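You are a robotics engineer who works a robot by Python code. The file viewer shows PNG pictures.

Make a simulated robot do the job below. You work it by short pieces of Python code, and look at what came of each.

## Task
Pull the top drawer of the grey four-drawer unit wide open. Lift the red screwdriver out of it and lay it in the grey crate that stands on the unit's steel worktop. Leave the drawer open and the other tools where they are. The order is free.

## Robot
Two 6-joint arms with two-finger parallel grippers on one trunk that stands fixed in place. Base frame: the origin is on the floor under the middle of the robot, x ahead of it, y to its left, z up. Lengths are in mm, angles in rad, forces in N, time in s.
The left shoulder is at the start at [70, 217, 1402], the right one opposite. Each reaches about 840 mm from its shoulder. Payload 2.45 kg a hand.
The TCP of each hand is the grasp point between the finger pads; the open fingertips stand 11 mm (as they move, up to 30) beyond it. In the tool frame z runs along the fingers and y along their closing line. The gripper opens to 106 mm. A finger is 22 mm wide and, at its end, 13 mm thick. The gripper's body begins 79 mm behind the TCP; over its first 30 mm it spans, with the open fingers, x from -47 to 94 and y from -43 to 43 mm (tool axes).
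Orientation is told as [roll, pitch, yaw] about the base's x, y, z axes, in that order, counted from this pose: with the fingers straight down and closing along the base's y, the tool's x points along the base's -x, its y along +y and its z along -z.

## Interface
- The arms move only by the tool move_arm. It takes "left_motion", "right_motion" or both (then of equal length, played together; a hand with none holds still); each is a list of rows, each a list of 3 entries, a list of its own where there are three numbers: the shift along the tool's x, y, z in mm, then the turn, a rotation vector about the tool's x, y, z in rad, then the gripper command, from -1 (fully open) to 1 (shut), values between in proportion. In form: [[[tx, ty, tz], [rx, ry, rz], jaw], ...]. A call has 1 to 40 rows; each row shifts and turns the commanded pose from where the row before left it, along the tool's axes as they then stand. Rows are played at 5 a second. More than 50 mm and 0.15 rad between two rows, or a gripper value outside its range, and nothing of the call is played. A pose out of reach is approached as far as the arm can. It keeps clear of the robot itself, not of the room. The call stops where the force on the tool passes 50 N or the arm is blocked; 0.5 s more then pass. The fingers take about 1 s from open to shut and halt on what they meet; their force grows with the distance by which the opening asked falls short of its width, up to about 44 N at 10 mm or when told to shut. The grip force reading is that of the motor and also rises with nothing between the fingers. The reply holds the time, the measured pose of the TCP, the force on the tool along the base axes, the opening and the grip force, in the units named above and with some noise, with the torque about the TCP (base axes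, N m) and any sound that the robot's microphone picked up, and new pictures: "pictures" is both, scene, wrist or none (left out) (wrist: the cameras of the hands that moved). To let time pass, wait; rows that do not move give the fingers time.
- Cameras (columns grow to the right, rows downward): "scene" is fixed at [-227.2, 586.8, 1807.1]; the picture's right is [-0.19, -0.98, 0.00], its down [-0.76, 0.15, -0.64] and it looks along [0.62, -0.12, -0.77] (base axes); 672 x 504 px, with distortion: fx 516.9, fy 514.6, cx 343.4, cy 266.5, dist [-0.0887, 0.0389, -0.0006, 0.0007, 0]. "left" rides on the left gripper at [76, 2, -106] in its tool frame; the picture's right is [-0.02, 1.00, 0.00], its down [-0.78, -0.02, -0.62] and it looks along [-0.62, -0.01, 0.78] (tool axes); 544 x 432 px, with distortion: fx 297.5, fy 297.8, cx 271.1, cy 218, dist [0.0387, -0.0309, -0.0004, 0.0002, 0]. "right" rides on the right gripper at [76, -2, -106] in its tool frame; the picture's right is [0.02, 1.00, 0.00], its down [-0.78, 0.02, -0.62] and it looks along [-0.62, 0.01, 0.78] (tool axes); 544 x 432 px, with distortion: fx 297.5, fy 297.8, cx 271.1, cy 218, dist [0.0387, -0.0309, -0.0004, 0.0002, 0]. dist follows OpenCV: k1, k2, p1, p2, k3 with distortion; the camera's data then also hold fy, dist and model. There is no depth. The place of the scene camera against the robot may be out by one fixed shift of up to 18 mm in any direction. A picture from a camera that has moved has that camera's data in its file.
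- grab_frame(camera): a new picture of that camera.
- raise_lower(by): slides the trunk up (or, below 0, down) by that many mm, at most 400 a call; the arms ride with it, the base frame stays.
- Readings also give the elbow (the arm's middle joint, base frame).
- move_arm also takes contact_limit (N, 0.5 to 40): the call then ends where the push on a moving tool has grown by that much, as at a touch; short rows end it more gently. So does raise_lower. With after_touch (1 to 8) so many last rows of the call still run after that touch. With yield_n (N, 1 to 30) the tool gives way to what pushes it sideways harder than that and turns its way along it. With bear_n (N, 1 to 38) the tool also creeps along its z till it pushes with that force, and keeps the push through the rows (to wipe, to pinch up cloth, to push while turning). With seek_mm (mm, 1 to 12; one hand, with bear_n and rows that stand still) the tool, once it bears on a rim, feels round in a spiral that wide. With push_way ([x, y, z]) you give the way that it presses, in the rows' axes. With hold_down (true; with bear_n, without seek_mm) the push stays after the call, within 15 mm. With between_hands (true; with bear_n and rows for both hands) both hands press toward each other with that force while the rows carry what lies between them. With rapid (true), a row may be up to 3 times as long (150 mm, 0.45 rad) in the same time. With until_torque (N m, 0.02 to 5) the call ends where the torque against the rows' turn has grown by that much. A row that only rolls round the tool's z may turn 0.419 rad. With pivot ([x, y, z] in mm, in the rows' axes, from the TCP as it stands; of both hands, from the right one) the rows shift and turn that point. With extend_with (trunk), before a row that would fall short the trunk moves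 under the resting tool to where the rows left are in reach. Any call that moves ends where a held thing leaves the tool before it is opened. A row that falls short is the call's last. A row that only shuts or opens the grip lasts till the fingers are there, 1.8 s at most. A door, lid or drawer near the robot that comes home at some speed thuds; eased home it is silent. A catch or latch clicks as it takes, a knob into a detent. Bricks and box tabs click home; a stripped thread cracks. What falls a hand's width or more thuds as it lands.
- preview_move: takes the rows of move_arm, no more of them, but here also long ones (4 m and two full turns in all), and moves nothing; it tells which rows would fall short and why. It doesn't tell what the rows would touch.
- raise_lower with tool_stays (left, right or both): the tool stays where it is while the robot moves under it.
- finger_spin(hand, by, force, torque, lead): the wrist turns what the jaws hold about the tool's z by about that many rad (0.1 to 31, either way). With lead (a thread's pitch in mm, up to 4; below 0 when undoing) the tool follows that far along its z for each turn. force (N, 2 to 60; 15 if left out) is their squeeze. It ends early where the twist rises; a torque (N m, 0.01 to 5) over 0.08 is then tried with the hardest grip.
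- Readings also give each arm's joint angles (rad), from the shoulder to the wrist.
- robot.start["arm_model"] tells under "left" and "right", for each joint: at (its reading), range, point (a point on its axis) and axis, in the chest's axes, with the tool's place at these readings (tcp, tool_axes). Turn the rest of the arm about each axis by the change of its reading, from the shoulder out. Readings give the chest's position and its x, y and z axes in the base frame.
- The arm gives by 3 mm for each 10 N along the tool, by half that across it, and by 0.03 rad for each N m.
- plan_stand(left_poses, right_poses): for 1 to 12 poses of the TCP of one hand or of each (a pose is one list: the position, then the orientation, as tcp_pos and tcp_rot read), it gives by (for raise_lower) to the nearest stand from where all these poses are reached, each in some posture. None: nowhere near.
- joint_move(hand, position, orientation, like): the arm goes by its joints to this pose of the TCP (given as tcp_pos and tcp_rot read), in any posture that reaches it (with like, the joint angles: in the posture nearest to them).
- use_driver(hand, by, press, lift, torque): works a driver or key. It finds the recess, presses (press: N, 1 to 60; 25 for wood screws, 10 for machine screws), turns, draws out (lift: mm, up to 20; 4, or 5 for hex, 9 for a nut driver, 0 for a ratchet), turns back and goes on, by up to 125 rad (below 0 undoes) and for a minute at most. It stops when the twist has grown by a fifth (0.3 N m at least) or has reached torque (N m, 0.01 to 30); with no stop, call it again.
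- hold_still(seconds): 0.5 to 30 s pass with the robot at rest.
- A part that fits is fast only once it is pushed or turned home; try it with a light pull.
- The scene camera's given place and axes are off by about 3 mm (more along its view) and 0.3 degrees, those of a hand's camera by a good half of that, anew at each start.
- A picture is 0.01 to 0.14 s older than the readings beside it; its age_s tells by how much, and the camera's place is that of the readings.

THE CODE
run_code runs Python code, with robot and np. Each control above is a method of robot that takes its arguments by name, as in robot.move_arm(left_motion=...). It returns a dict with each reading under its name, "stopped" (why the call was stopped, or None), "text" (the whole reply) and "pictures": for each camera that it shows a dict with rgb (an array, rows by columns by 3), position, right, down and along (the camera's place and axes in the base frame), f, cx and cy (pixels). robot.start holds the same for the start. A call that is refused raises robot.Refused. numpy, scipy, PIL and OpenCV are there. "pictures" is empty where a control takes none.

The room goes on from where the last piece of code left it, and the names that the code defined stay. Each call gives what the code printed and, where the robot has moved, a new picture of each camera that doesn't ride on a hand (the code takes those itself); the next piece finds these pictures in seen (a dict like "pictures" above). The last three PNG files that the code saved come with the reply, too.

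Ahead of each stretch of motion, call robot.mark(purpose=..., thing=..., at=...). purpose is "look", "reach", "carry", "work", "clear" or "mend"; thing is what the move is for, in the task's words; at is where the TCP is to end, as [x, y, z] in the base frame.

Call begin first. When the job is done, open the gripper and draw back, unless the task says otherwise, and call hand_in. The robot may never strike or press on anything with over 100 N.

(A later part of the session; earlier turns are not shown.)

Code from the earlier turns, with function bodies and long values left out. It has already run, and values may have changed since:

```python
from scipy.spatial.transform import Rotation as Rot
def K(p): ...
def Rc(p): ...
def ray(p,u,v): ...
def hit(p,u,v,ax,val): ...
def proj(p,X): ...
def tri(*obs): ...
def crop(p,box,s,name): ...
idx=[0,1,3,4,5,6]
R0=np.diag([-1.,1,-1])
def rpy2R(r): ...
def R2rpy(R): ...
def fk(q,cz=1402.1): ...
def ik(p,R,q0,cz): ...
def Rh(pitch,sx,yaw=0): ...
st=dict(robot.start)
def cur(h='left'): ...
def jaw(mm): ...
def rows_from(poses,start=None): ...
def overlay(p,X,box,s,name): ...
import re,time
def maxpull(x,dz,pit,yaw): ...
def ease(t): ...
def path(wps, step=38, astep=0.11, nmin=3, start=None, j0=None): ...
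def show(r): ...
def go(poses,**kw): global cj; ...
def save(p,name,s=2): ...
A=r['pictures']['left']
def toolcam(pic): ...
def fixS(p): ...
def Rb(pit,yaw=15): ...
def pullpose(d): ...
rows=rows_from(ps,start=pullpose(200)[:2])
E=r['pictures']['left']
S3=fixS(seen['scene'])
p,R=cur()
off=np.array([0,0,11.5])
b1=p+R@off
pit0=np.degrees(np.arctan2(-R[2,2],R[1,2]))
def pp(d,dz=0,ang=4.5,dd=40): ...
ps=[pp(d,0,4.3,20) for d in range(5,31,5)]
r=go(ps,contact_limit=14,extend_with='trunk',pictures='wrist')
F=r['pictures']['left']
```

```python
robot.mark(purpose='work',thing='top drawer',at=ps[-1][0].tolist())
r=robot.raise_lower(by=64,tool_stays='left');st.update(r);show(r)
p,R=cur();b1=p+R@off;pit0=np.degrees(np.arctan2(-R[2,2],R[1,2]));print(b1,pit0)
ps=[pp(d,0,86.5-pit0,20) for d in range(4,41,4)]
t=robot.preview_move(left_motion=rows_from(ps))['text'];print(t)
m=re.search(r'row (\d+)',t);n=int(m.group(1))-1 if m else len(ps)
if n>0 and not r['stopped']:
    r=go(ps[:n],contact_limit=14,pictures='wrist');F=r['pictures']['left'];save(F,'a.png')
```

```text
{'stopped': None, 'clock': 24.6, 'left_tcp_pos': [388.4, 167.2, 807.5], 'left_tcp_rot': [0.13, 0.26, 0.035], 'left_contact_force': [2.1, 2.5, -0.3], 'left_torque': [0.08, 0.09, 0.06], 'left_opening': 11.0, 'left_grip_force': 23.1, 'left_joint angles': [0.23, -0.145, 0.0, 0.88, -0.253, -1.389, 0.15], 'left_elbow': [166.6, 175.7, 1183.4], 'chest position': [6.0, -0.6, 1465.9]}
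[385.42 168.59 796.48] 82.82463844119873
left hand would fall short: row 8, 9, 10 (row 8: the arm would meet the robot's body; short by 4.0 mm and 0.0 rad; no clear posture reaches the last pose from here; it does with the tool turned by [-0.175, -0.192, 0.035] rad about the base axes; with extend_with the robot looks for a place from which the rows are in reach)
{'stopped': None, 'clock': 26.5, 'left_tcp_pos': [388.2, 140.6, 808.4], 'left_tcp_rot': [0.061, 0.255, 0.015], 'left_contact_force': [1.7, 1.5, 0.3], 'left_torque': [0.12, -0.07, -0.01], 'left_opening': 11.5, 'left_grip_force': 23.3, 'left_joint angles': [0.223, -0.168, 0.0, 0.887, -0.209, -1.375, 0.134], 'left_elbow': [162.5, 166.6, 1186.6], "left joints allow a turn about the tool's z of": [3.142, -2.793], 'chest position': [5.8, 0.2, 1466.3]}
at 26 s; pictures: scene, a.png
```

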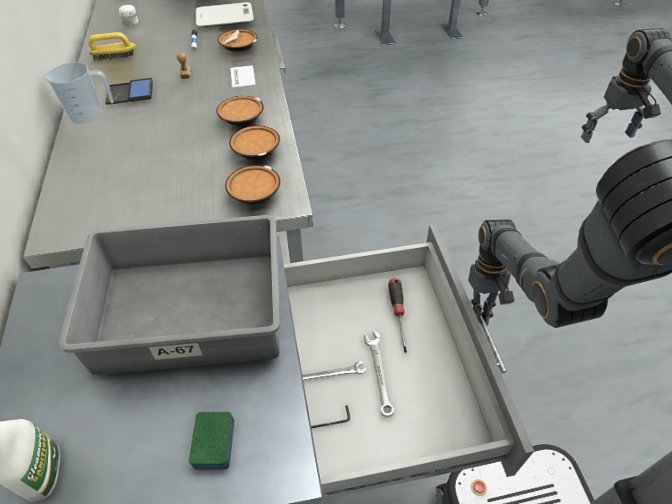

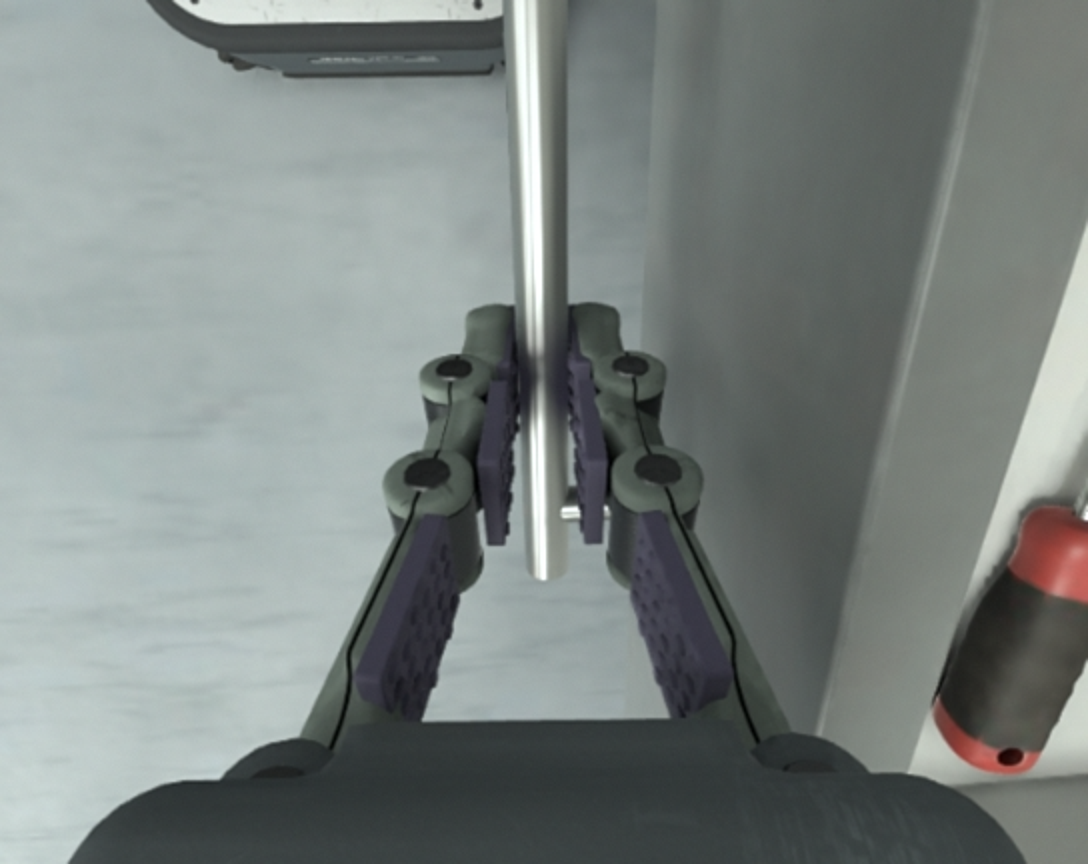

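```python
S4=fixS(seen['scene'])
print('hole (before)',tri((S3,385.2,282.3),(E,493,365.5)),'collar',tri((S3,388.3,316.2),(E,525,250)))
crop(S4,(360,265,430,365),10,'a.png')
print('hole',tri((S4,395,280.3),(F,505,378)))
print('floor edge',[hit(F,u/2,v/2,2,z) for z in(745,755,765) for u,v in[(960,785)]],[hit(S4,400,270.3,2,z) for z in(745,755,765)])
for z in[765,775]:
    print(z,[hit(S4,u,v,2,z) for u,v in[(394,280),(399,314),(405,352)]])
def Rt(yaw,tx=0,ty=0):
    return Rot.from_euler('xyz',np.radians([tx,ty,yaw])).as_matrix()@R0
for cz in [1400,1350,1300,1250,1200]:
    print('cz',cz)
    for ty in[0,-10,-20]:
        q,e=ik(np.array([520,305,782.]),Rt(-3,0,ty),[0.3,0.1,0,1,0,-1.3,0],cz);print('  grasp',ty,q[idx],round(e))
    for pos,yaw,tx,ty in[((470,720,925),0,20,-10),((470,720,925),0,30,-15),((440,760,925),50,0,-20),((440,760,925),50,0,-10)]:
        q,e=ik(np.array(pos,float),Rt(yaw,tx,ty),[0.5,0.8,0,0.8,0.5,-1.3,0],cz);print('  place',pos,yaw,tx,ty,q[idx],round(e),fk(q,cz)[2][[3,5]].round().tolist())
```

```text
hole (before) (array([536.2, 333.8, 789.6]), [1.2, 1.2]) collar (array([448.1, 346.6, 771.5]), [0.1, 0.1])
hole (array([538.6, 307.7, 787.9]), [1.4, 1.4])
floor edge [array([613.42, 339.57, 745.  ]), array([598.66, 328.51, 755.  ]), array([583.89, 317.45, 765.  ])] [array([602.42, 273.52, 745.  ]), array([594.72, 276.47, 755.  ]), array([587.03, 279.41, 765.  ])]
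765 [array([558.75, 303.01, 765.  ]), array([453.66, 317.77, 765.  ]), array([347.51, 331.63, 765.  ])]
775 [array([551.33, 305.73, 775.  ]), array([447.24, 320.35, 775.  ]), array([342.11, 334.08, 775.  ])]
cz 1400
  grasp 0 [ 0.53  0.15  0.59  0.15 -1.13 -0.19] 0
  grasp -10 [ 0.33  0.17  0.89  0.21 -1.05 -0.18] 0
  grasp -20 [ 0.19  0.19  1.04  0.27 -0.89 -0.19] 0
  place (470, 720, 925) 0 20 -10 [ 0.79  0.76  0.19  0.39 -0.82 -0.7 ] 4 [[243.0, 421.0, 1269.0], [431.0, 642.0, 1127.0]]
  place (470, 720, 925) 0 30 -15 [ 0.42  0.77  0.66  0.32 -0.82 -0.33] 0 [[182.0, 422.0, 1216.0], [421.0, 611.0, 1107.0]]
  place (440, 760, 925) 50 0 -20 [ 0.71  0.86  0.19  0.68 -0.82 -0.06] 19 [[219.0, 441.0, 1273.0], [381.0, 685.0, 1134.0]]
  place (440, 760, 925) 50 0 -10 [ 0.75  0.87  0.19  0.63 -0.98 -0.05] 44 [[222.0, 443.0, 1280.0], [388.0, 689.0, 1151.0]]
cz 1350
  grasp 0 [ 0.41  0.17  0.95  0.16 -1.37 -0.16] 0
  grasp -10 [ 0.25  0.2   1.15  0.22 -1.24 -0.14] 0
  grasp -20 [ 0.12  0.22  1.28  0.27 -1.06 -0.13] 0
  place (470, 720, 925) 0 20 -10 [ 0.54  0.85  0.64  0.51 -1.08 -0.56] 0 [[196.0, 439.0, 1196.0], [435.0, 646.0, 1126.0]]
  place (470, 720, 925) 0 30 -15 [ 0.3   0.87  0.91  0.41 -0.98 -0.27] 0 [[154.0, 443.0, 1175.0], [421.0, 611.0, 1107.0]]
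  place (440, 760, 925) 50 0 -20 [ 0.81  0.9   0.19  0.62 -0.93 -0.07] 2 [[224.0, 449.0, 1244.0], [391.0, 701.0, 1129.0]]
  place (440, 760, 925) 50 0 -10 [ 0.85  0.9   0.19  0.57 -1.09 -0.06] 28 [[227.0, 450.0, 1252.0], [397.0, 704.0, 1145.0]]
cz 1300
  grasp 0 [ 0.36  0.2   1.17  0.19 -1.54 -0.13] 0
  grasp -10 [ 0.22  0.23  1.35  0.24 -1.4  -0.1 ] 0
  grasp -20 [ 0.09  0.26  1.47  0.29 -1.22 -0.08] 0
  place (470, 720, 925) 0 20 -10 [ 0.46  0.93  0.84  0.59 -1.22 -0.49] 0 [[175.0, 455.0, 1155.0], [435.0, 646.0, 1126.0]]
  place (470, 720, 925) 0 30 -15 [ 0.23  0.97  1.07  0.51 -1.1  -0.22] 0 [[137.0, 462.0, 1144.0], [421.0, 611.0, 1107.0]]
  place (440, 760, 925) 50 0 -20 [ 0.54  1.    0.61  0.77 -1.14  0.12] 0 [[177.0, 467.0, 1177.0], [392.0, 703.0, 1129.0]]
  place (440, 760, 925) 50 0 -10 [ 0.96  0.94  0.19  0.5  -1.19 -0.06] 16 [[230.0, 456.0, 1224.0], [405.0, 715.0, 1141.0]]
cz 1250
  grasp 0 [ 0.35  0.22  1.33  0.21 -1.69 -0.1 ] 0
  grasp -10 [ 0.22  0.26  1.5   0.27 -1.55 -0.07] 0
  grasp -20 [ 0.09  0.3   1.62  0.32 -1.36 -0.04] 0
  place (470, 720, 925) 0 20 -10 [ 0.45  1.01  0.96  0.64 -1.33 -0.46] 0 [[164.0, 468.0, 1120.0], [435.0, 646.0, 1126.0]]
  place (470, 720, 925) 0 30 -15 [ 0.2   1.08  1.18  0.6  -1.19 -0.19] 0 [[127.0, 478.0, 1118.0], [421.0, 611.0, 1107.0]]
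  place (440, 760, 925) 50 0 -20 [ 0.47  1.09  0.77  0.84 -1.25  0.19] 0 [[158.0, 480.0, 1141.0], [392.0, 703.0, 1129.0]]
  place (440, 760, 925) 50 0 -10 [ 1.08  0.96  0.19  0.41 -1.29 -0.07] 7 [[233.0, 460.0, 1197.0], [411.0, 724.0, 1139.0]]
cz 1200
  grasp 0 [ 0.37  0.25  1.46  0.24 -1.84 -0.08] 0
  grasp -10 [ 0.24  0.3   1.62  0.31 -1.69 -0.04] 0
  grasp -20 [ 0.11  0.35  1.75  0.36 -1.49  0.01] 0
  place (470, 720, 925) 0 20 -10 [ 0.48  1.07  1.03  0.68 -1.43 -0.45] 0 [[161.0, 477.0, 1087.0], [435.0, 646.0, 1126.0]]
  place (470, 720, 925) 0 30 -15 [ 0.21  1.18  1.25  0.69 -1.27 -0.17] 0 [[121.0, 491.0, 1095.0], [421.0, 611.0, 1107.0]]
  place (440, 760, 925) 50 0 -20 [ 0.48  1.16  0.85  0.88 -1.35  0.23] 0 [[151.0, 489.0, 1108.0], [392.0, 703.0, 1129.0]]
  place (440, 760, 925) 50 0 -10 [ 1.22  0.98  0.19  0.3  -1.38 -0.08] 1 [[235.0, 463.0, 1171.0], [415.0, 730.0, 1139.0]]
at 26 s; pictures: a.png
```

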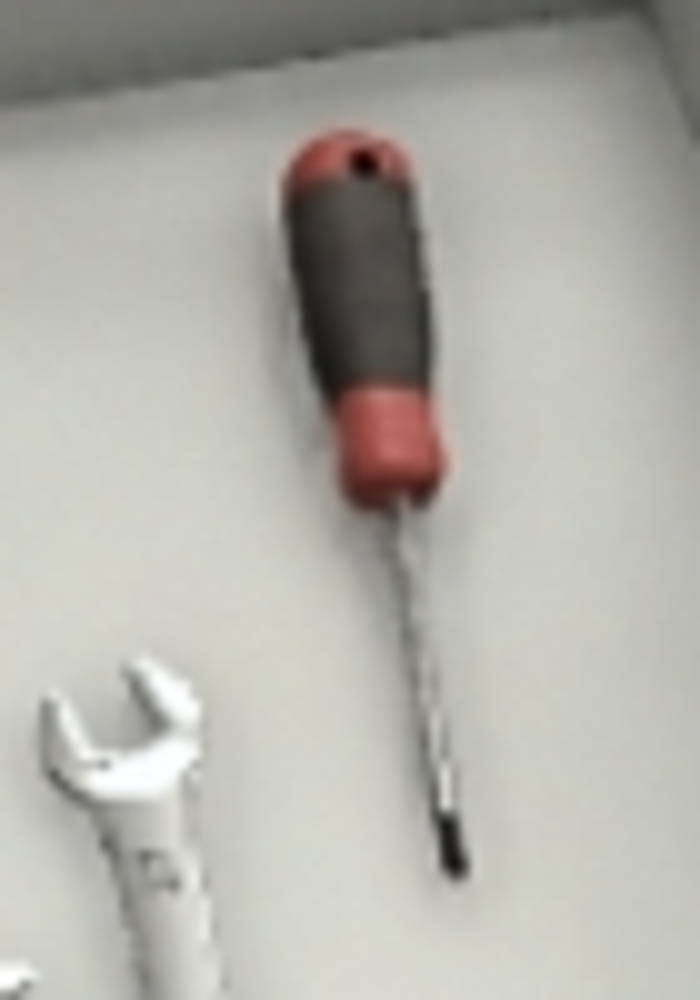

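```python
p,R=cur()
Rs=Rt(-7.7,0,-22)
hc=np.array([496,313.5,776.5]);gp=hc-15.5*Rs[:,2];print(gp)
print('front top edge',hit(F,818/2,735/2,1,179),hit(F,978/2,2,1,179),hit(F,910/2,770/2,1,198))
wps=[(p+[9,3,28],R,jaw(24)),(p+[50,4,70],R,jaw(24)),(p+[74,12,105],R,jaw(26)),(np.array([478,215,945.]),Rt(-2,2,4),jaw(40)),(np.array([gp[0],gp[1],955.]),Rs,jaw(58))]
ps=[(p,R,jaw(24))]*3+path(wps,step=22,astep=0.08,j0=jaw(24))
print(len(ps),robot.preview_move(left_motion=rows_from(ps))['text'])
q=st['left_joint angles']
for a,Ra,j in ps:
    q,e=ik(a,Ra,q,1466);w=(1-j)*26.5
    print(a,q[1].round(3),'tip',a+Ra@[-11,w+13,26],'knuckle',a+Ra@[0,w+20,-3],a+Ra@[0,w+20,-35])
```

```text
[490.25 314.28 790.87]
front top edge [419.91 179.   866.87] [327.96 179.   865.84] [432.9 198.  864.1]
21 left hand would fall short: row 7, 8, 9 (row 7: the arm would meet the robot's body; short by 21.0 mm and 0.0 rad; another posture of the arm reaches the last pose; with extend_with the robot looks for a place from which the rows are in reach)
[388.2 140.6 808.4] -0.165 tip [392.28 167.2  781.99] knuckle [388.97 172.37 813.19] [397.06 170.54 844.09]
[388.2 140.6 808.4] -0.165 tip [392.28 167.2  781.99] knuckle [388.97 172.37 813.19] [397.06 170.54 844.09]
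[388.2 140.6 808.4] -0.165 tip [392.28 167.2  781.99] knuckle [388.97 172.37 813.19] [397.06 170.54 844.09]
[389.39 141.36 814.32] -0.166 tip [393.47 167.97 787.91] knuckle [390.16 173.14 819.11] [398.24 171.31 850.02]
[393.56 142.99 828.02] -0.169 tip [397.65 169.6  801.61] knuckle [394.33 174.77 832.8 ] [402.42 172.94 863.71]
[403.06 143.87 845.2 ] -0.172 tip [407.14 170.47 818.78] knuckle [403.83 175.64 849.98] [411.91 173.82 880.89]
[418.34 144.12 859.72] -0.171 tip [422.42 170.72 833.31] knuckle [419.11 175.89 864.51] [427.2  174.06 895.41]
[434.39 144.44 874.09] -0.169 tip [438.48 171.04 847.68] knuckle [435.16 176.21 878.87] [443.25 174.38 909.78]
[447.71 146.05 891.04] -0.167 tip [451.8  173.   864.65] knuckle [448.48 178.17 895.85] [456.57 176.34 926.75]
[459.34 150.56 908.55] -0.159 tip [463.43 177.99 882.18] knuckle [460.11 183.16 913.38] [468.2  181.33 944.29]
[466.29 159.28 921.25] -0.146 tip [471.54 188.02 894.98] knuckle [467.19 193.38 926.02] [474.18 191.65 957.2 ]
[471.46 177.45 932.43] -0.112 tip [478.53 207.93 906.36] knuckle [472.59 213.61 937.08] [477.88 212.05 968.6 ]
[475.47 199.34 941.05] -0.063 tip [484.39 231.53 915.25] knuckle [476.89 237.55 945.56] [480.46 236.18 977.33]
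[478.59 218.5  945.6 ] -0.014 tip [489.51 252.25 920.15] knuckle [480.37 258.64 949.92] [482.08 257.52 981.85]
[481.41 235.46 948.3 ] 0.038 tip [494.81 270.16 923.37] knuckle [483.64 277.07 952.32] [483.   276.32 984.31]
[484.04 252.11 950.61] 0.095 tip [499.92 287.73 926.36] knuckle [486.79 295.18 954.34] [483.81 294.84 986.2 ]
[486.36 268.42 952.48] 0.156 tip [504.7  304.92 929.07] knuckle [489.7  312.94 955.94] [484.41 313.04 987.5 ]
[488.25 284.34 953.86] 0.221 tip [509.02 321.7  931.46] knuckle [492.24 330.29 957.07] [484.67 330.87 988.15]
[489.59 299.84 954.72] 0.288 tip [512.74 338.02 933.47] knuckle [494.3  347.2  957.69] [484.5  348.29 988.14]
[490.13 310.11 954.98] 0.333 tip [514.87 348.84 934.61] knuckle [495.35 358.43 957.81] [484.08 359.88 987.72]
[490.25 314.28 955.  ] 0.352 tip [515.63 353.23 935.01] knuckle [495.7  362.99 957.78] [483.82 364.59 987.45]
at 26 s; pictures: scene
```

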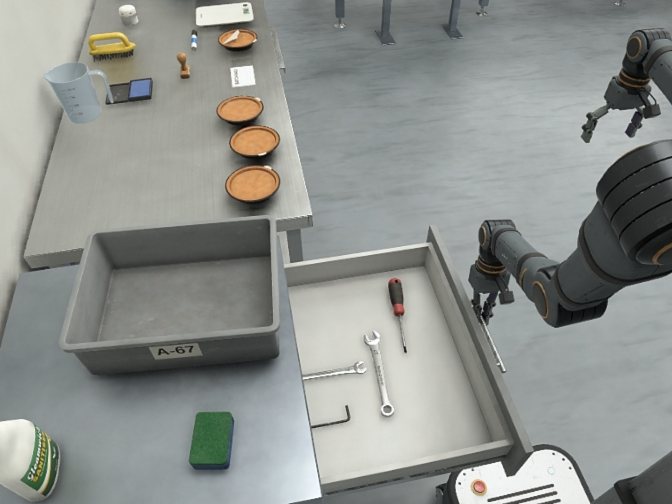

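```python
def rx(deg): return Rot.from_rotvec([np.radians(deg),0,0]).as_matrix()@R
wps=[(p+[9,1.5,28],rx(-1.5),jaw(20)),(p+[45,0,70],rx(-5),jaw(20)),(p+[68,9,105],rx(-6),jaw(24)),(np.array([478,215,945.]),Rt(-2,-1,4),jaw(40)),(np.array([gp[0],gp[1],955.]),Rs,jaw(58))]
ps=[(p,R,jaw(20))]+path(wps,step=24,astep=0.09,j0=jaw(20))
print(len(ps),robot.preview_move(left_motion=rows_from(ps))['text'])
q=st['left_joint angles']
for a,Ra,j in ps[:10]:
    q,e=ik(a,Ra,q,1466);w=(1-j)*26.5
    print(a,q[1].round(3),'tip',a+Ra@[-11,w+13,26],'knuckle',a+Ra@[0,w+20,-3],a+Ra@[0,w+20,-35],'body',a+Ra@[45,43,-79])
```

```text
17 every row is in reach
[388.2 140.6 808.4] -0.165 tip [392.28 165.21 781.87] knuckle [388.97 170.38 813.07] [397.06 168.55 843.97] body [364.64 178.35 898.59]
[389.63 141.1  815.03] -0.165 tip [393.71 165.55 788.36] knuckle [390.4  170.9  819.53] [398.48 169.26 850.44] body [366.06 179.38 905.  ]
[394.56 141.99 830.33] -0.164 tip [398.65 166.06 803.31] knuckle [395.33 171.85 834.4 ] [403.42 170.64 865.34] body [371.   181.55 919.75]
[406.21 141.78 849.69] -0.158 tip [410.3  165.18 822.09] knuckle [406.98 171.73 853.03] [415.07 171.28 883.98] body [382.65 183.51 938.11]
[423.07 140.88 866.91] -0.149 tip [427.15 163.55 838.72] knuckle [423.84 170.91 869.47] [431.92 171.26 900.43] body [399.51 184.89 954.22]
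[438.12 141.07 885.35] -0.141 tip [442.2  163.56 856.69] knuckle [438.89 171.53 887.29] [446.97 172.51 918.24] body [414.56 186.83 971.75]
[451.3  146.17 905.84] -0.129 tip [455.39 169.48 876.92] knuckle [452.08 177.75 907.44] [460.16 179.02 938.38] body [427.74 192.76 991.8 ]
[460.87 155.69 920.4 ] -0.113 tip [465.95 180.8  891.53] knuckle [461.75 189.09 921.94] [468.89 190.34 953.11] body [ 434.9   202.42 1005.58]
[468.72 175.5  932.36] -0.079 tip [475.71 203.26 903.96] knuckle [469.83 211.36 934.14] [475.17 212.32 965.67] body [ 438.27  221.82 1016.28]
[474.92 199.7  941.36] -0.029 tip [483.83 230.09 913.57] knuckle [476.29 238.01 943.43] [479.81 238.68 975.22] body [ 440.07  245.65 1023.76]
at 26 s; pictures: scene
```

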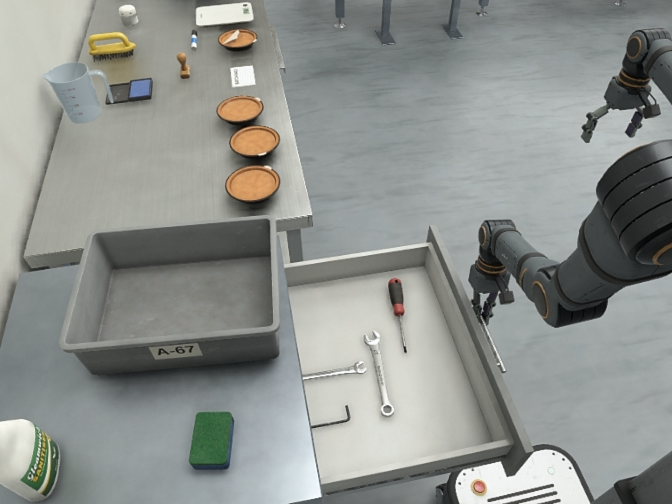

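```python
robot.mark(purpose='clear',thing='top drawer handle',at=p.tolist())
r=robot.move_arm(left_motion=[[[0,0,0],[0,0,0],jaw(20)]]);print(r['left_opening'],r['left_tcp_pos'])
robot.mark(purpose='reach',thing='red screwdriver',at=gp.tolist())
r=go(ps[1:])
G=robot.grab_frame(camera='left')['pictures']['left']
overlay(G,[hc,[448,320,772],[538,308,788]],(0,0,544,432),2,'a.png')
```

```text
20.0 [387.8, 140.8, 808.0]
{'stopped': None, 'clock': 32.3, 'left_tcp_pos': [490.8, 315.3, 952.4], 'left_tcp_rot': [-0.004, -0.38, -0.135], 'left_contact_force': [0.3, -0.1, 0.0], 'left_torque': [0.01, -0.02, 0.0], 'left_opening': 58.2, 'left_grip_force': 0.1, 'left_joint angles': [-0.051, 0.361, 0.0, 1.616, 0.414, -1.183, -0.131], 'left_elbow': [86.0, 321.8, 1185.8], "left joints allow a turn about the tool's z of": [2.793, -3.142], 'chest position': [5.5, 0.4, 1464.6]}
at 32 s; pictures: scene, a.png
```

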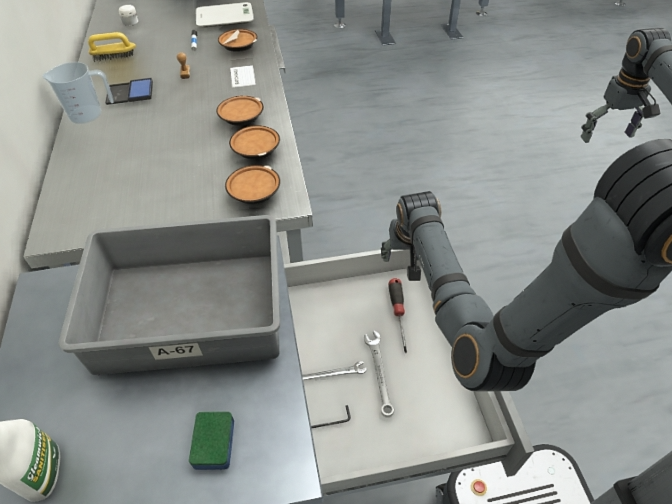

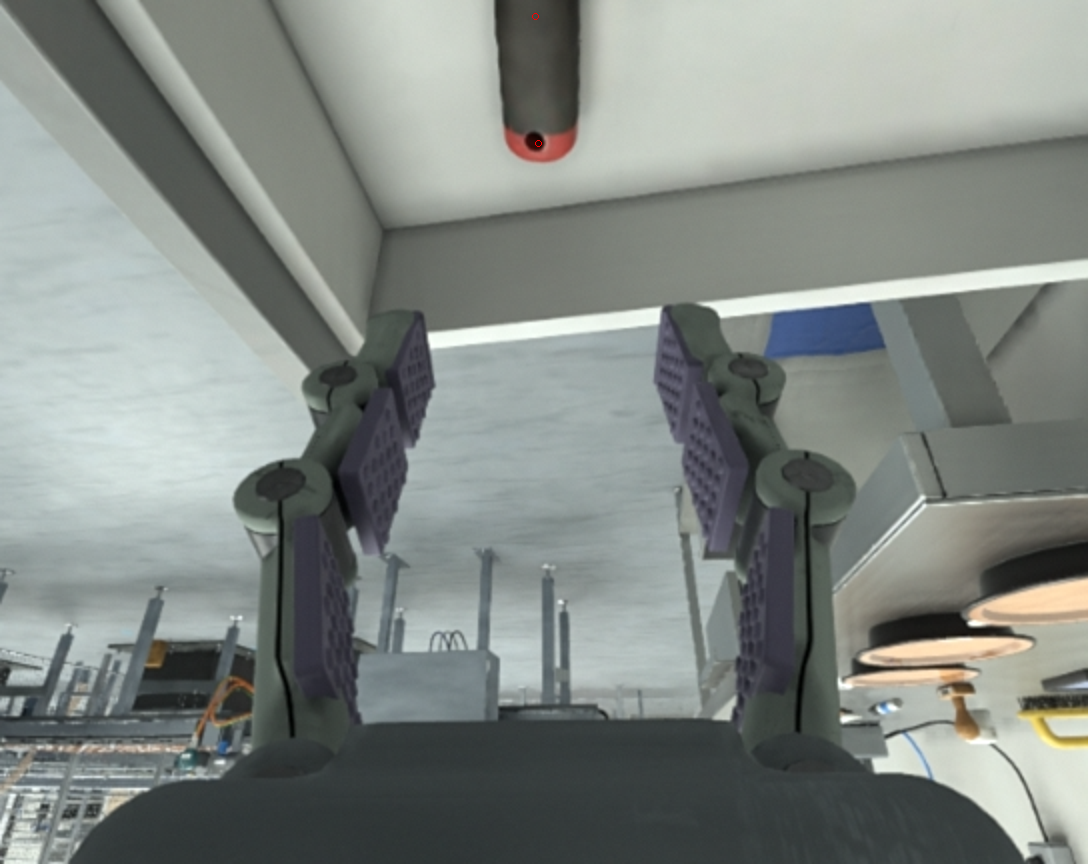

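```python
robot.mark(purpose='reach',thing='red screwdriver',at=gp.tolist())
r=robot.raise_lower(by=-122);st.update(r);show(r)
H=robot.grab_frame(camera='left')['pictures']['left']
overlay(H,[hc,[448,320,772],[538,308,788]],(0,0,544,432),2,'a.png')
print('hole',tri((G,267,70.5),(F,505,378)))
```

```text
{'stopped': None, 'clock': 34.6, 'left_tcp_pos': [490.2, 315.4, 831.7], 'left_tcp_rot': [-0.004, -0.38, -0.135], 'left_contact_force': [0.0, 0.2, -0.5], 'left_torque': [0.01, -0.01, 0.02], 'left_opening': 58.2, 'left_grip_force': 0.1, 'left_joint angles': [-0.051, 0.36, 0.0, 1.616, 0.412, -1.183, -0.131], 'left_elbow': [87.6, 318.8, 1063.5], 'chest position': [3.7, 1.2, 1344.5]}
hole (array([536.4, 306.7, 788.3]), [0.4, 0.4])
at 35 s; pictures: scene, a.png
```

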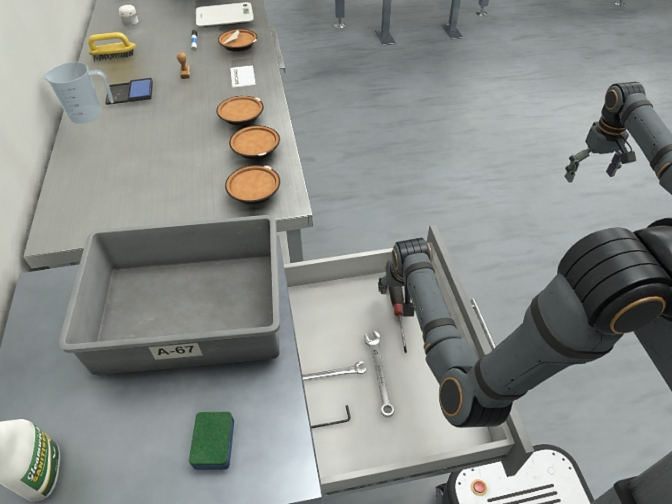

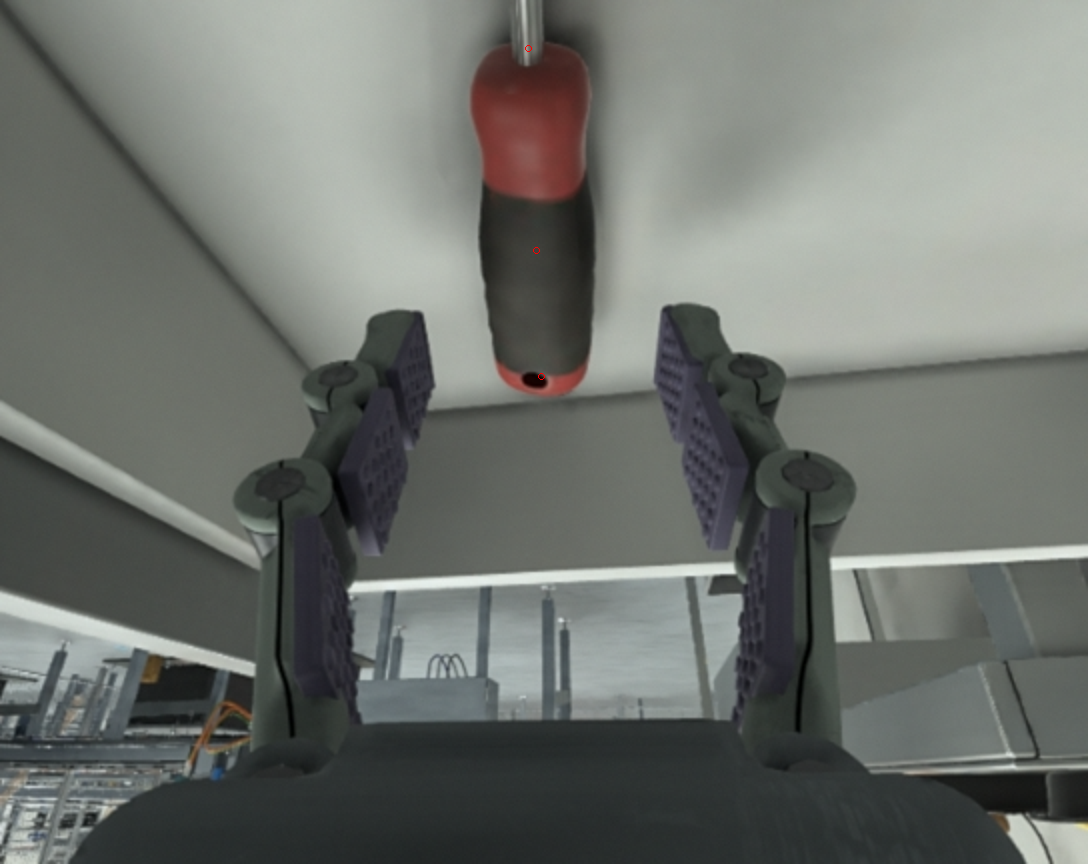

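```python
print('hole',tri((G,267,70),(H,267,189.5),(F,505,378)),tri((G,267,70),(H,267,189.5)))
for z in[756,760,764]:
    print(z,hit(G,272,104,2,z),hit(H,225,204,2,z),hit(H,310,196,2,z),hit(G,191.5,113.5,2,z))
for z in [774,777]:
    print([hit(H,u/2,v/2,2,z) for u,v in[(480,250),(594,250),(528,52),(472,95),(590,95),(488,310),(592,310)]])
```

```text
hole (array([536. , 306.4, 789.2]), [0.3, 1.0, 0.8]) (array([533.9, 306.8, 791.9]), [0.2, 0.2])
756 [596.9  301.51 756.  ] [600.05 256.82 756.  ] [599.61 333.01 756.  ] [595.42 211.79 756.  ]
760 [593.66 302.   760.  ] [594.02 258.93 760.  ] [593.6 333.  760. ] [592.19 213.64 760.  ]
764 [590.41 302.49 764.  ] [588.   261.04 764.  ] [587.59 333.   764.  ] [588.97 215.48 764.  ]
[array([496.19, 297.97, 774.  ]), array([501.24, 329.  , 774.  ]), array([447.91, 320.14, 774.  ]), array([454.47, 306.86, 774.  ]), array([458.47, 331.63, 774.  ]), array([520.13, 294.43, 774.  ]), array([525.36, 326.41, 774.  ])]
[array([493.5, 298.8, 777. ]), array([498.43, 329.09, 777.  ]), array([446.36, 320.44, 777.  ]), array([452.77, 307.48, 777.  ]), array([456.67, 331.66, 777.  ]), array([516.87, 295.34, 777.  ]), array([521.98, 326.56, 777.  ])]
at 35 s; pictures: none, as the robot has not moved
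```

```python
p,R=cur()
gp=np.array([492,314.6,792.])
ps=path([(gp,R,jaw(52))],step=14)
robot.mark(purpose='reach',thing='red screwdriver',at=gp.tolist())
r=go(ps,contact_limit=6)
if not r['stopped']:
    r=robot.move_arm(left_motion=[[[0,0,0],[0,0,0],jaw(21)]],pictures='wrist');st.update(r);cj=jaw(21);show(r)
    I=r['pictures']['left'];save(I,'a.png')
```

```text
{'stopped': None, 'clock': 36.8, 'left_tcp_pos': [492.8, 314.3, 792.7], 'left_tcp_rot': [-0.007, -0.38, -0.136], 'left_contact_force': [-0.5, 1.2, 0.1], 'left_torque': [-0.01, -0.01, 0.04], 'left_opening': 52.2, 'left_grip_force': 0.0, 'left_joint angles': [-0.019, 0.307, 0.0, 1.473, 0.387, -1.084, -0.19], 'left_elbow': [94.9, 306.6, 1060.7], "left joints allow a turn about the tool's z of": [2.793, -3.142], 'chest position': [4.0, 1.2, 1344.4]}
{'stopped': None, 'clock': 37.5, 'left_tcp_pos': [492.3, 313.7, 792.1], 'left_tcp_rot': [-0.007, -0.386, -0.136], 'left_contact_force': [-0.4, 1.6, 2.7], 'left_mean force': [-0.2, -0.29, 0.84], 'left_torque': [0.06, 0.06, -0.02], 'left_opening': 33.1, 'left_grip_force': 40.1, 'left_joint angles': [-0.024, 0.311, 0.0, 1.475, 0.391, -1.073, -0.192], 'left_elbow': [92.4, 309.3, 1060.7], "left joints allow a turn about the tool's z of": [2.793, -3.142], 'chest position': [3.6, 1.1, 1344.5]}
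at 38 s; pictures: scene, a.png
```

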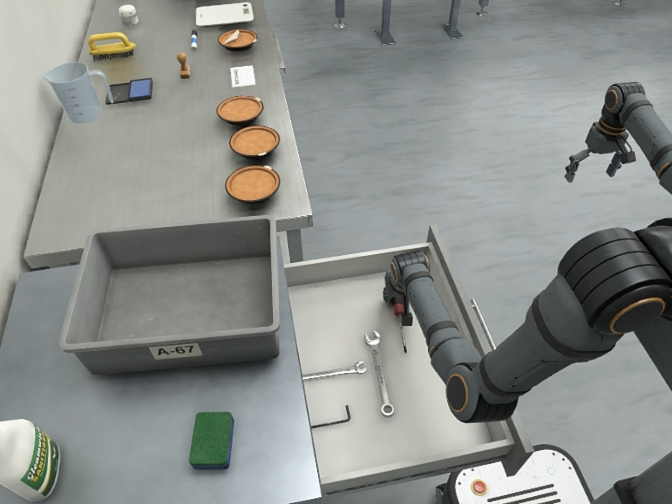

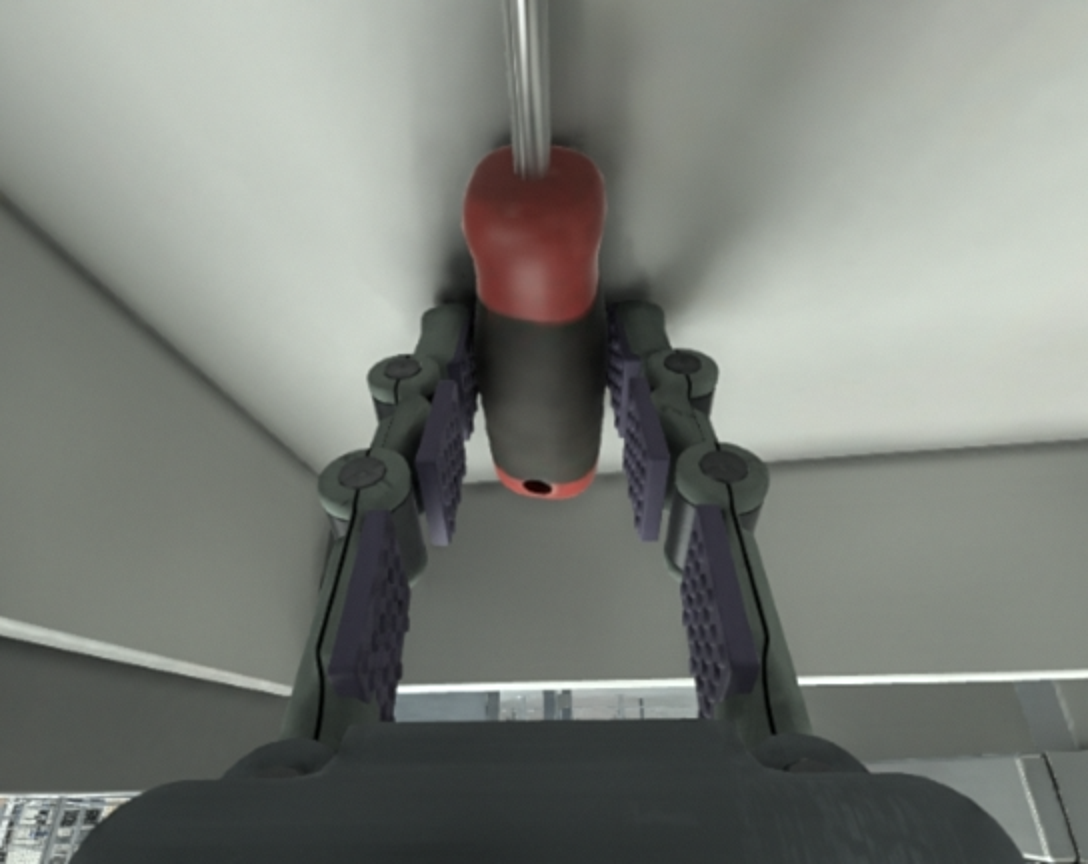

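```python
p,R=cur();Rp=Rt(40,0,-22);pl=np.array([491,754,930.5])
wps=[(p+[0,3,70],R,cj),(np.array([496,385,1020.]),Rt(4,0,-22),cj),(np.array([498,520,1090.]),Rt(18,0,-22),cj),(np.array([pl[0],pl[1],1085.]),Rp,cj)]
ps=path(wps,step=36)
t=robot.preview_move(left_motion=rows_from(ps+[(pl+[0,0,112],Rp,cj)]))['text'];print(len(ps),t)
q=st['left_joint angles']
for a,Ra,j in ps[::3]+ps[-1:]:
    q,e=ik(a,Ra,q,1344);print(a,q[idx],fk(q,1344)[2][3])
if 'every row' in t:
    robot.mark(purpose='carry',thing='red screwdriver',at=pl.tolist())
    r=go(ps,pictures='wrist');J=r['pictures']['left'];save(J,'a.png')
```

```text
20 every row is in reach
[492.3  313.78 802.12] [-0.02  0.32  1.49  0.39 -1.1  -0.18] [  93.51  309.02 1061.23]
[492.58 322.12 895.67] [-0.04  0.45  1.77  0.47 -1.33 -0.01] [  88.74  346.79 1076.14]
[495.29 366.78 996.48] [ 0.02  0.77  1.93  0.7  -1.47  0.27] [ 102.55  423.04 1131.1 ]
[ 497.25  441.4  1064.4 ] [ 0.03  1.17  1.88  1.02 -1.38  0.47] [ 102.04  489.9  1228.62]
[ 497.91  543.72 1089.99] [-0.01  1.4   1.64  1.24 -1.23  0.46] [  98.01  509.66 1294.87]
[ 495.71  646.48 1089.14] [ 0.25  1.22  1.29  1.07 -1.35  0.27] [ 123.21  495.7  1253.04]
[ 491.54  743.55 1085.6 ] [ 0.74  1.03  0.74  0.7  -1.37 -0.02] [ 194.47  471.27 1251.72]
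[ 491.  754. 1085.] [ 0.83  1.01  0.64  0.64 -1.34 -0.06] [ 206.27  467.98 1259.82]
{'stopped': None, 'clock': 42.4, 'left_tcp_pos': [492.3, 759.7, 1086.9], 'left_tcp_rot': [0.001, -0.383, 0.699], 'left_contact_force': [0.0, 0.1, -0.7], 'left_torque': [0.05, -0.01, 0.01], 'left_opening': 33.1, 'left_grip_force': 44.5, 'left_joint angles': [0.822, 1.026, 0.0, 0.661, 0.653, -1.356, -0.056], 'left_elbow': [203.1, 469.3, 1260.3], "left joints allow a turn about the tool's z of": [2.793, -2.967], 'chest position': [4.6, 2.3, 1343.8]}
at 42 s; pictures: scene, a.png
```

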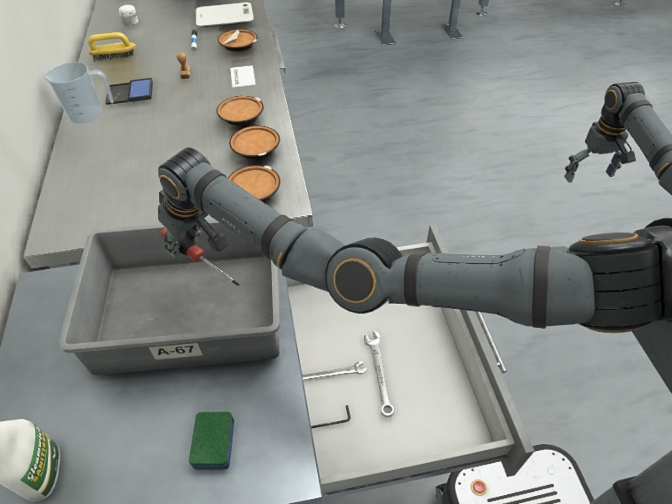

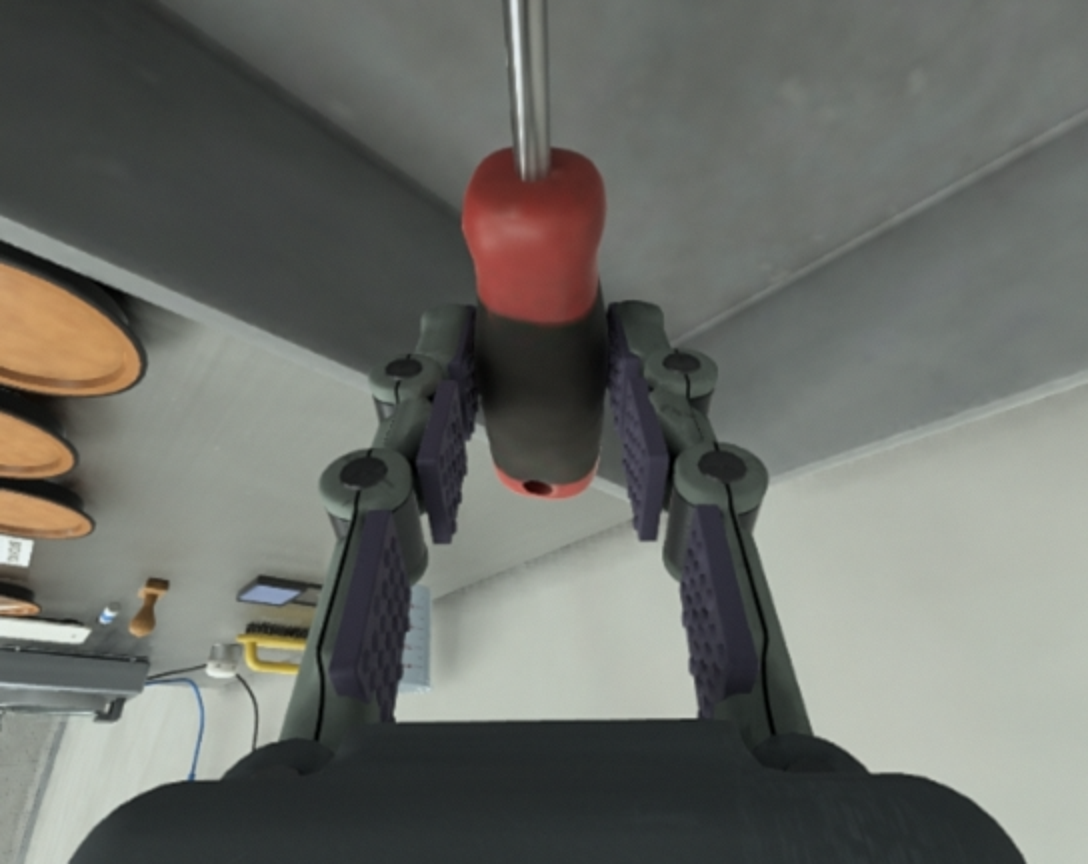

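```python
S5=fixS(seen['scene'])
tip=hit(S5,238,285,2,1068);print('tip',tip)
print('floor edges',[hit(J,u/2,v/2,2,899).round() for u,v in[(180,10),(455,210),(680,340),(1080,118)]])
print('rim',[hit(J,u/2,v/2,2,1016).round() for u,v in[(5,218),(360,375),(780,472),(1080,372)]])
if tip[0]>355 and tip[1]>640:
    robot.mark(purpose='carry',thing='red screwdriver',at=[492,759,930.5])
    r=robot.raise_lower(by=-135);st.update(r);show(r)
    Kp=robot.grab_frame(camera='left')['pictures']['left'];save(Kp,'a.png')
```

```text
tip [ 377.09  666.97 1068.  ]
floor edges [array([586., 659., 899.]), array([600., 791., 899.]), array([597., 968., 899.]), array([380., 986., 899.])]
rim [array([ 594.,  646., 1016.]), array([ 604.,  758., 1016.]), array([ 550.,  972., 1016.]), array([ 424.,  985., 1016.])]
{'stopped': None, 'clock': 44.6, 'left_tcp_pos': [492.3, 759.3, 953.7], 'left_tcp_rot': [0.003, -0.383, 0.699], 'left_contact_force': [-0.5, 0.5, -0.6], 'left_torque': [-0.01, -0.01, 0.01], 'left_opening': 33.1, 'left_grip_force': 44.0, 'left_joint angles': [0.824, 1.025, 0.0, 0.66, 0.649, -1.354, -0.056], 'left_elbow': [204.5, 473.0, 1127.4], 'chest position': [3.7, 2.0, 1208.7]}
at 45 s; pictures: scene, a.png
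```

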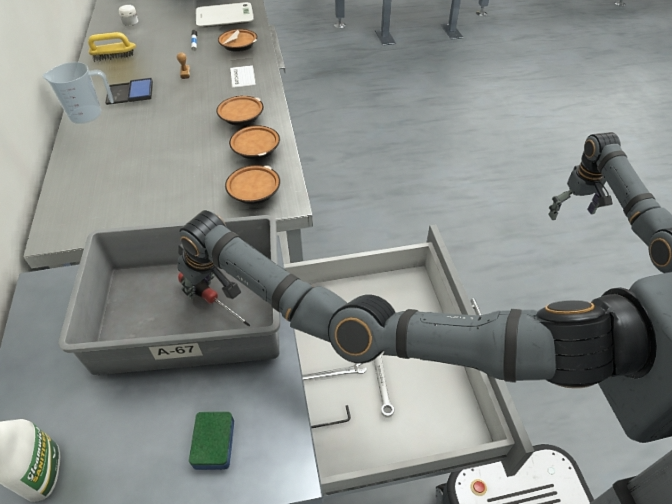

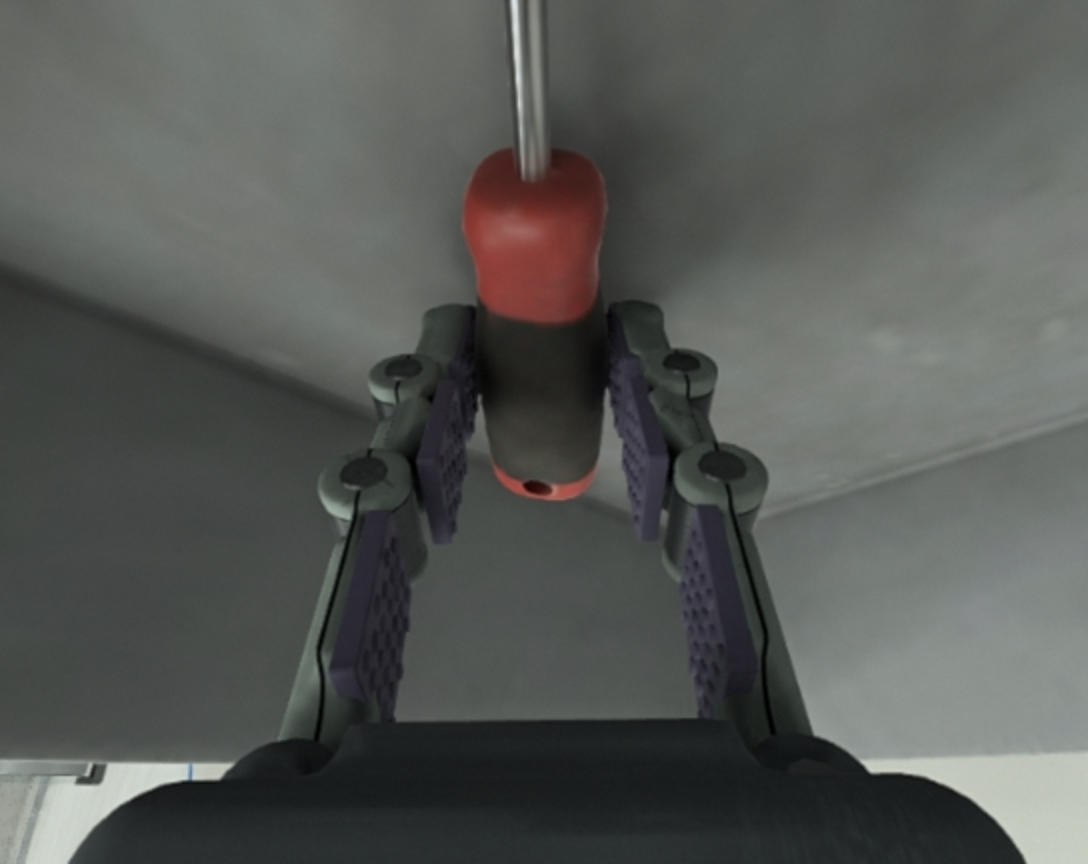

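```python
for z in[895,899,903]: print(z,[hit(Kp,u/2,v/2,2,z).round() for u,v in[(5,270),(370,420),(770,517),(1080,420)]],[hit(J,u/2,v/2,2,z).round() for u,v in[(180,10),(455,210),(680,340),(1080,118)]])
p,R=cur()
ps=[(p-[0,0,d],R,cj) for d in np.cumsum([4,4,4,3,2,2,2,2,2,2,2,2,2])]
robot.mark(purpose='carry',thing='red screwdriver',at=[492,759,930.5])
r=go(ps,contact_limit=2.5,pictures='wrist');save(r['pictures']['left'],'a.png')
```

```text
895 [array([598., 649., 895.]), array([612., 766., 895.]), array([573., 992., 895.]), array([ 432., 1000.,  895.])] [array([588., 659., 895.]), array([603., 792., 895.]), array([600., 972., 895.]), array([380., 991., 895.])]
899 [array([592., 650., 899.]), array([606., 763., 899.]), array([568., 982., 899.]), array([431., 990., 899.])] [array([586., 659., 899.]), array([600., 791., 899.]), array([597., 968., 899.]), array([380., 986., 899.])]
903 [array([586., 651., 903.]), array([599., 761., 903.]), array([562., 973., 903.]), array([430., 980., 903.])] [array([583., 660., 903.]), array([597., 789., 903.]), array([594., 963., 903.]), array([381., 982., 903.])]
{'stopped': "stopped in row 8 (left hand): the force on the tool changed by as much as was asked; the commanded pose now lies on the row's line, as far along as the tool got", 'clock': 46.7, 'left_tcp_pos': [490.8, 758.3, 935.2], 'left_tcp_rot': [0.005, -0.381, 0.699], 'left_contact_force': [-0.6, -0.2, -0.7], 'left_torque': [0.0, -0.02, -0.04], 'left_opening': 33.1, 'left_grip_force': 43.8, 'left_joint angles': [0.808, 1.011, 0.0, 0.632, 0.654, -1.316, -0.065], 'left_elbow': [207.1, 467.2, 1125.0], "left joints allow a turn about the tool's z of": [2.793, -2.967], 'chest position': [3.6, 1.9, 1208.6]}
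at 47 s; pictures: scene, a.png
```

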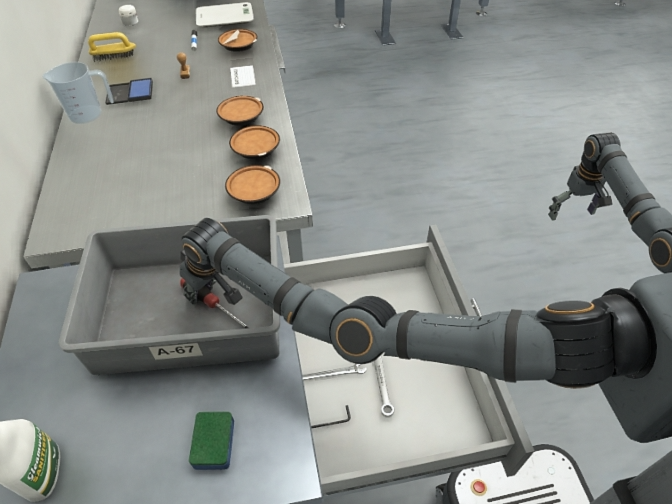

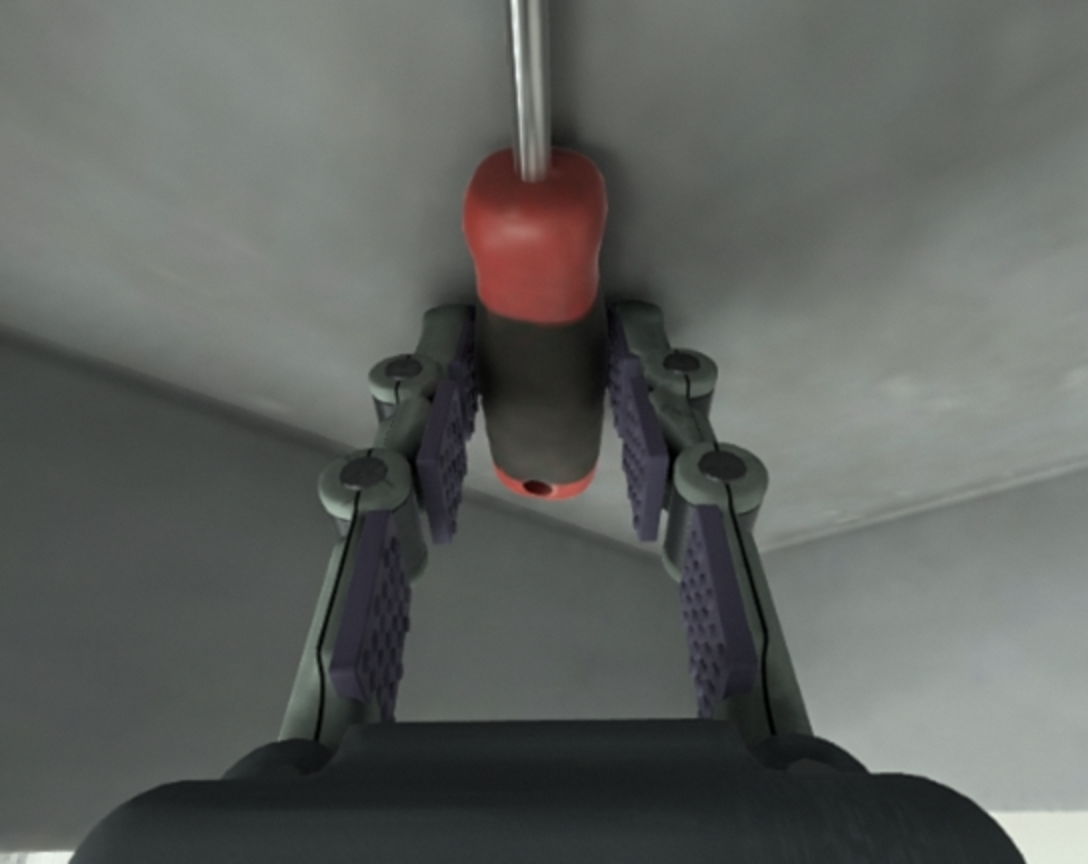

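```python
p,R=cur()
ps=path([(p+[-3,-3,70],R,jaw(56)),(np.array([480,690,1130.]),Rt(36,0,-10),jaw(80))],j0=jaw(54),step=32)
print(robot.preview_move(left_motion=rows_from(ps))['text'])
robot.mark(purpose='clear',thing='red screwdriver',at=ps[-1][0].tolist())
r=robot.move_arm(left_motion=[[[0,0,0],[0,0,0],jaw(54)]]);show(r)
r=go(ps,pictures='wrist');save(r['pictures']['left'],'a.png')
Z=robot.grab_frame(camera='scene')['pictures']['scene'];crop(Z,(0,150,560,504),2.4,'b.png')
```

```text
every row is in reach
{'stopped': None, 'clock': 48.7, 'left_tcp_pos': [491.3, 757.1, 937.4], 'left_tcp_rot': [0.005, -0.379, 0.699], 'left_contact_force': [-0.9, 0.1, -0.8], 'left_mean force': [-0.1, -0.1, -0.09], 'left_torque': [0.0, 0.03, 0.02], 'left_opening': 54.1, 'left_grip_force': 0.1, 'left_joint angles': [0.785, 1.018, 0.0, 0.656, 0.67, -1.325, -0.051], 'left_elbow': [200.7, 471.1, 1116.5], "left joints allow a turn about the tool's z of": [2.967, -2.967], 'chest position': [3.7, 1.9, 1208.6]}
{'stopped': None, 'clock': 51.1, 'left_tcp_pos': [480.1, 687.2, 1132.9], 'left_tcp_rot': [-0.001, -0.18, 0.63], 'left_contact_force': [0.3, -0.1, 0.0], 'left_torque': [0.01, -0.02, 0.0], 'left_opening': 78.8, 'left_grip_force': 0.1, 'left_joint angles': [1.318, 0.939, 0.0, 0.749, 0.276, -1.974, -0.143], 'left_elbow': [251.0, 458.1, 1193.1], "left joints allow a turn about the tool's z of": [2.793, -3.142], 'chest position': [3.9, 1.7, 1208.6]}
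at 51 s; pictures: scene, a.png, b.png
```

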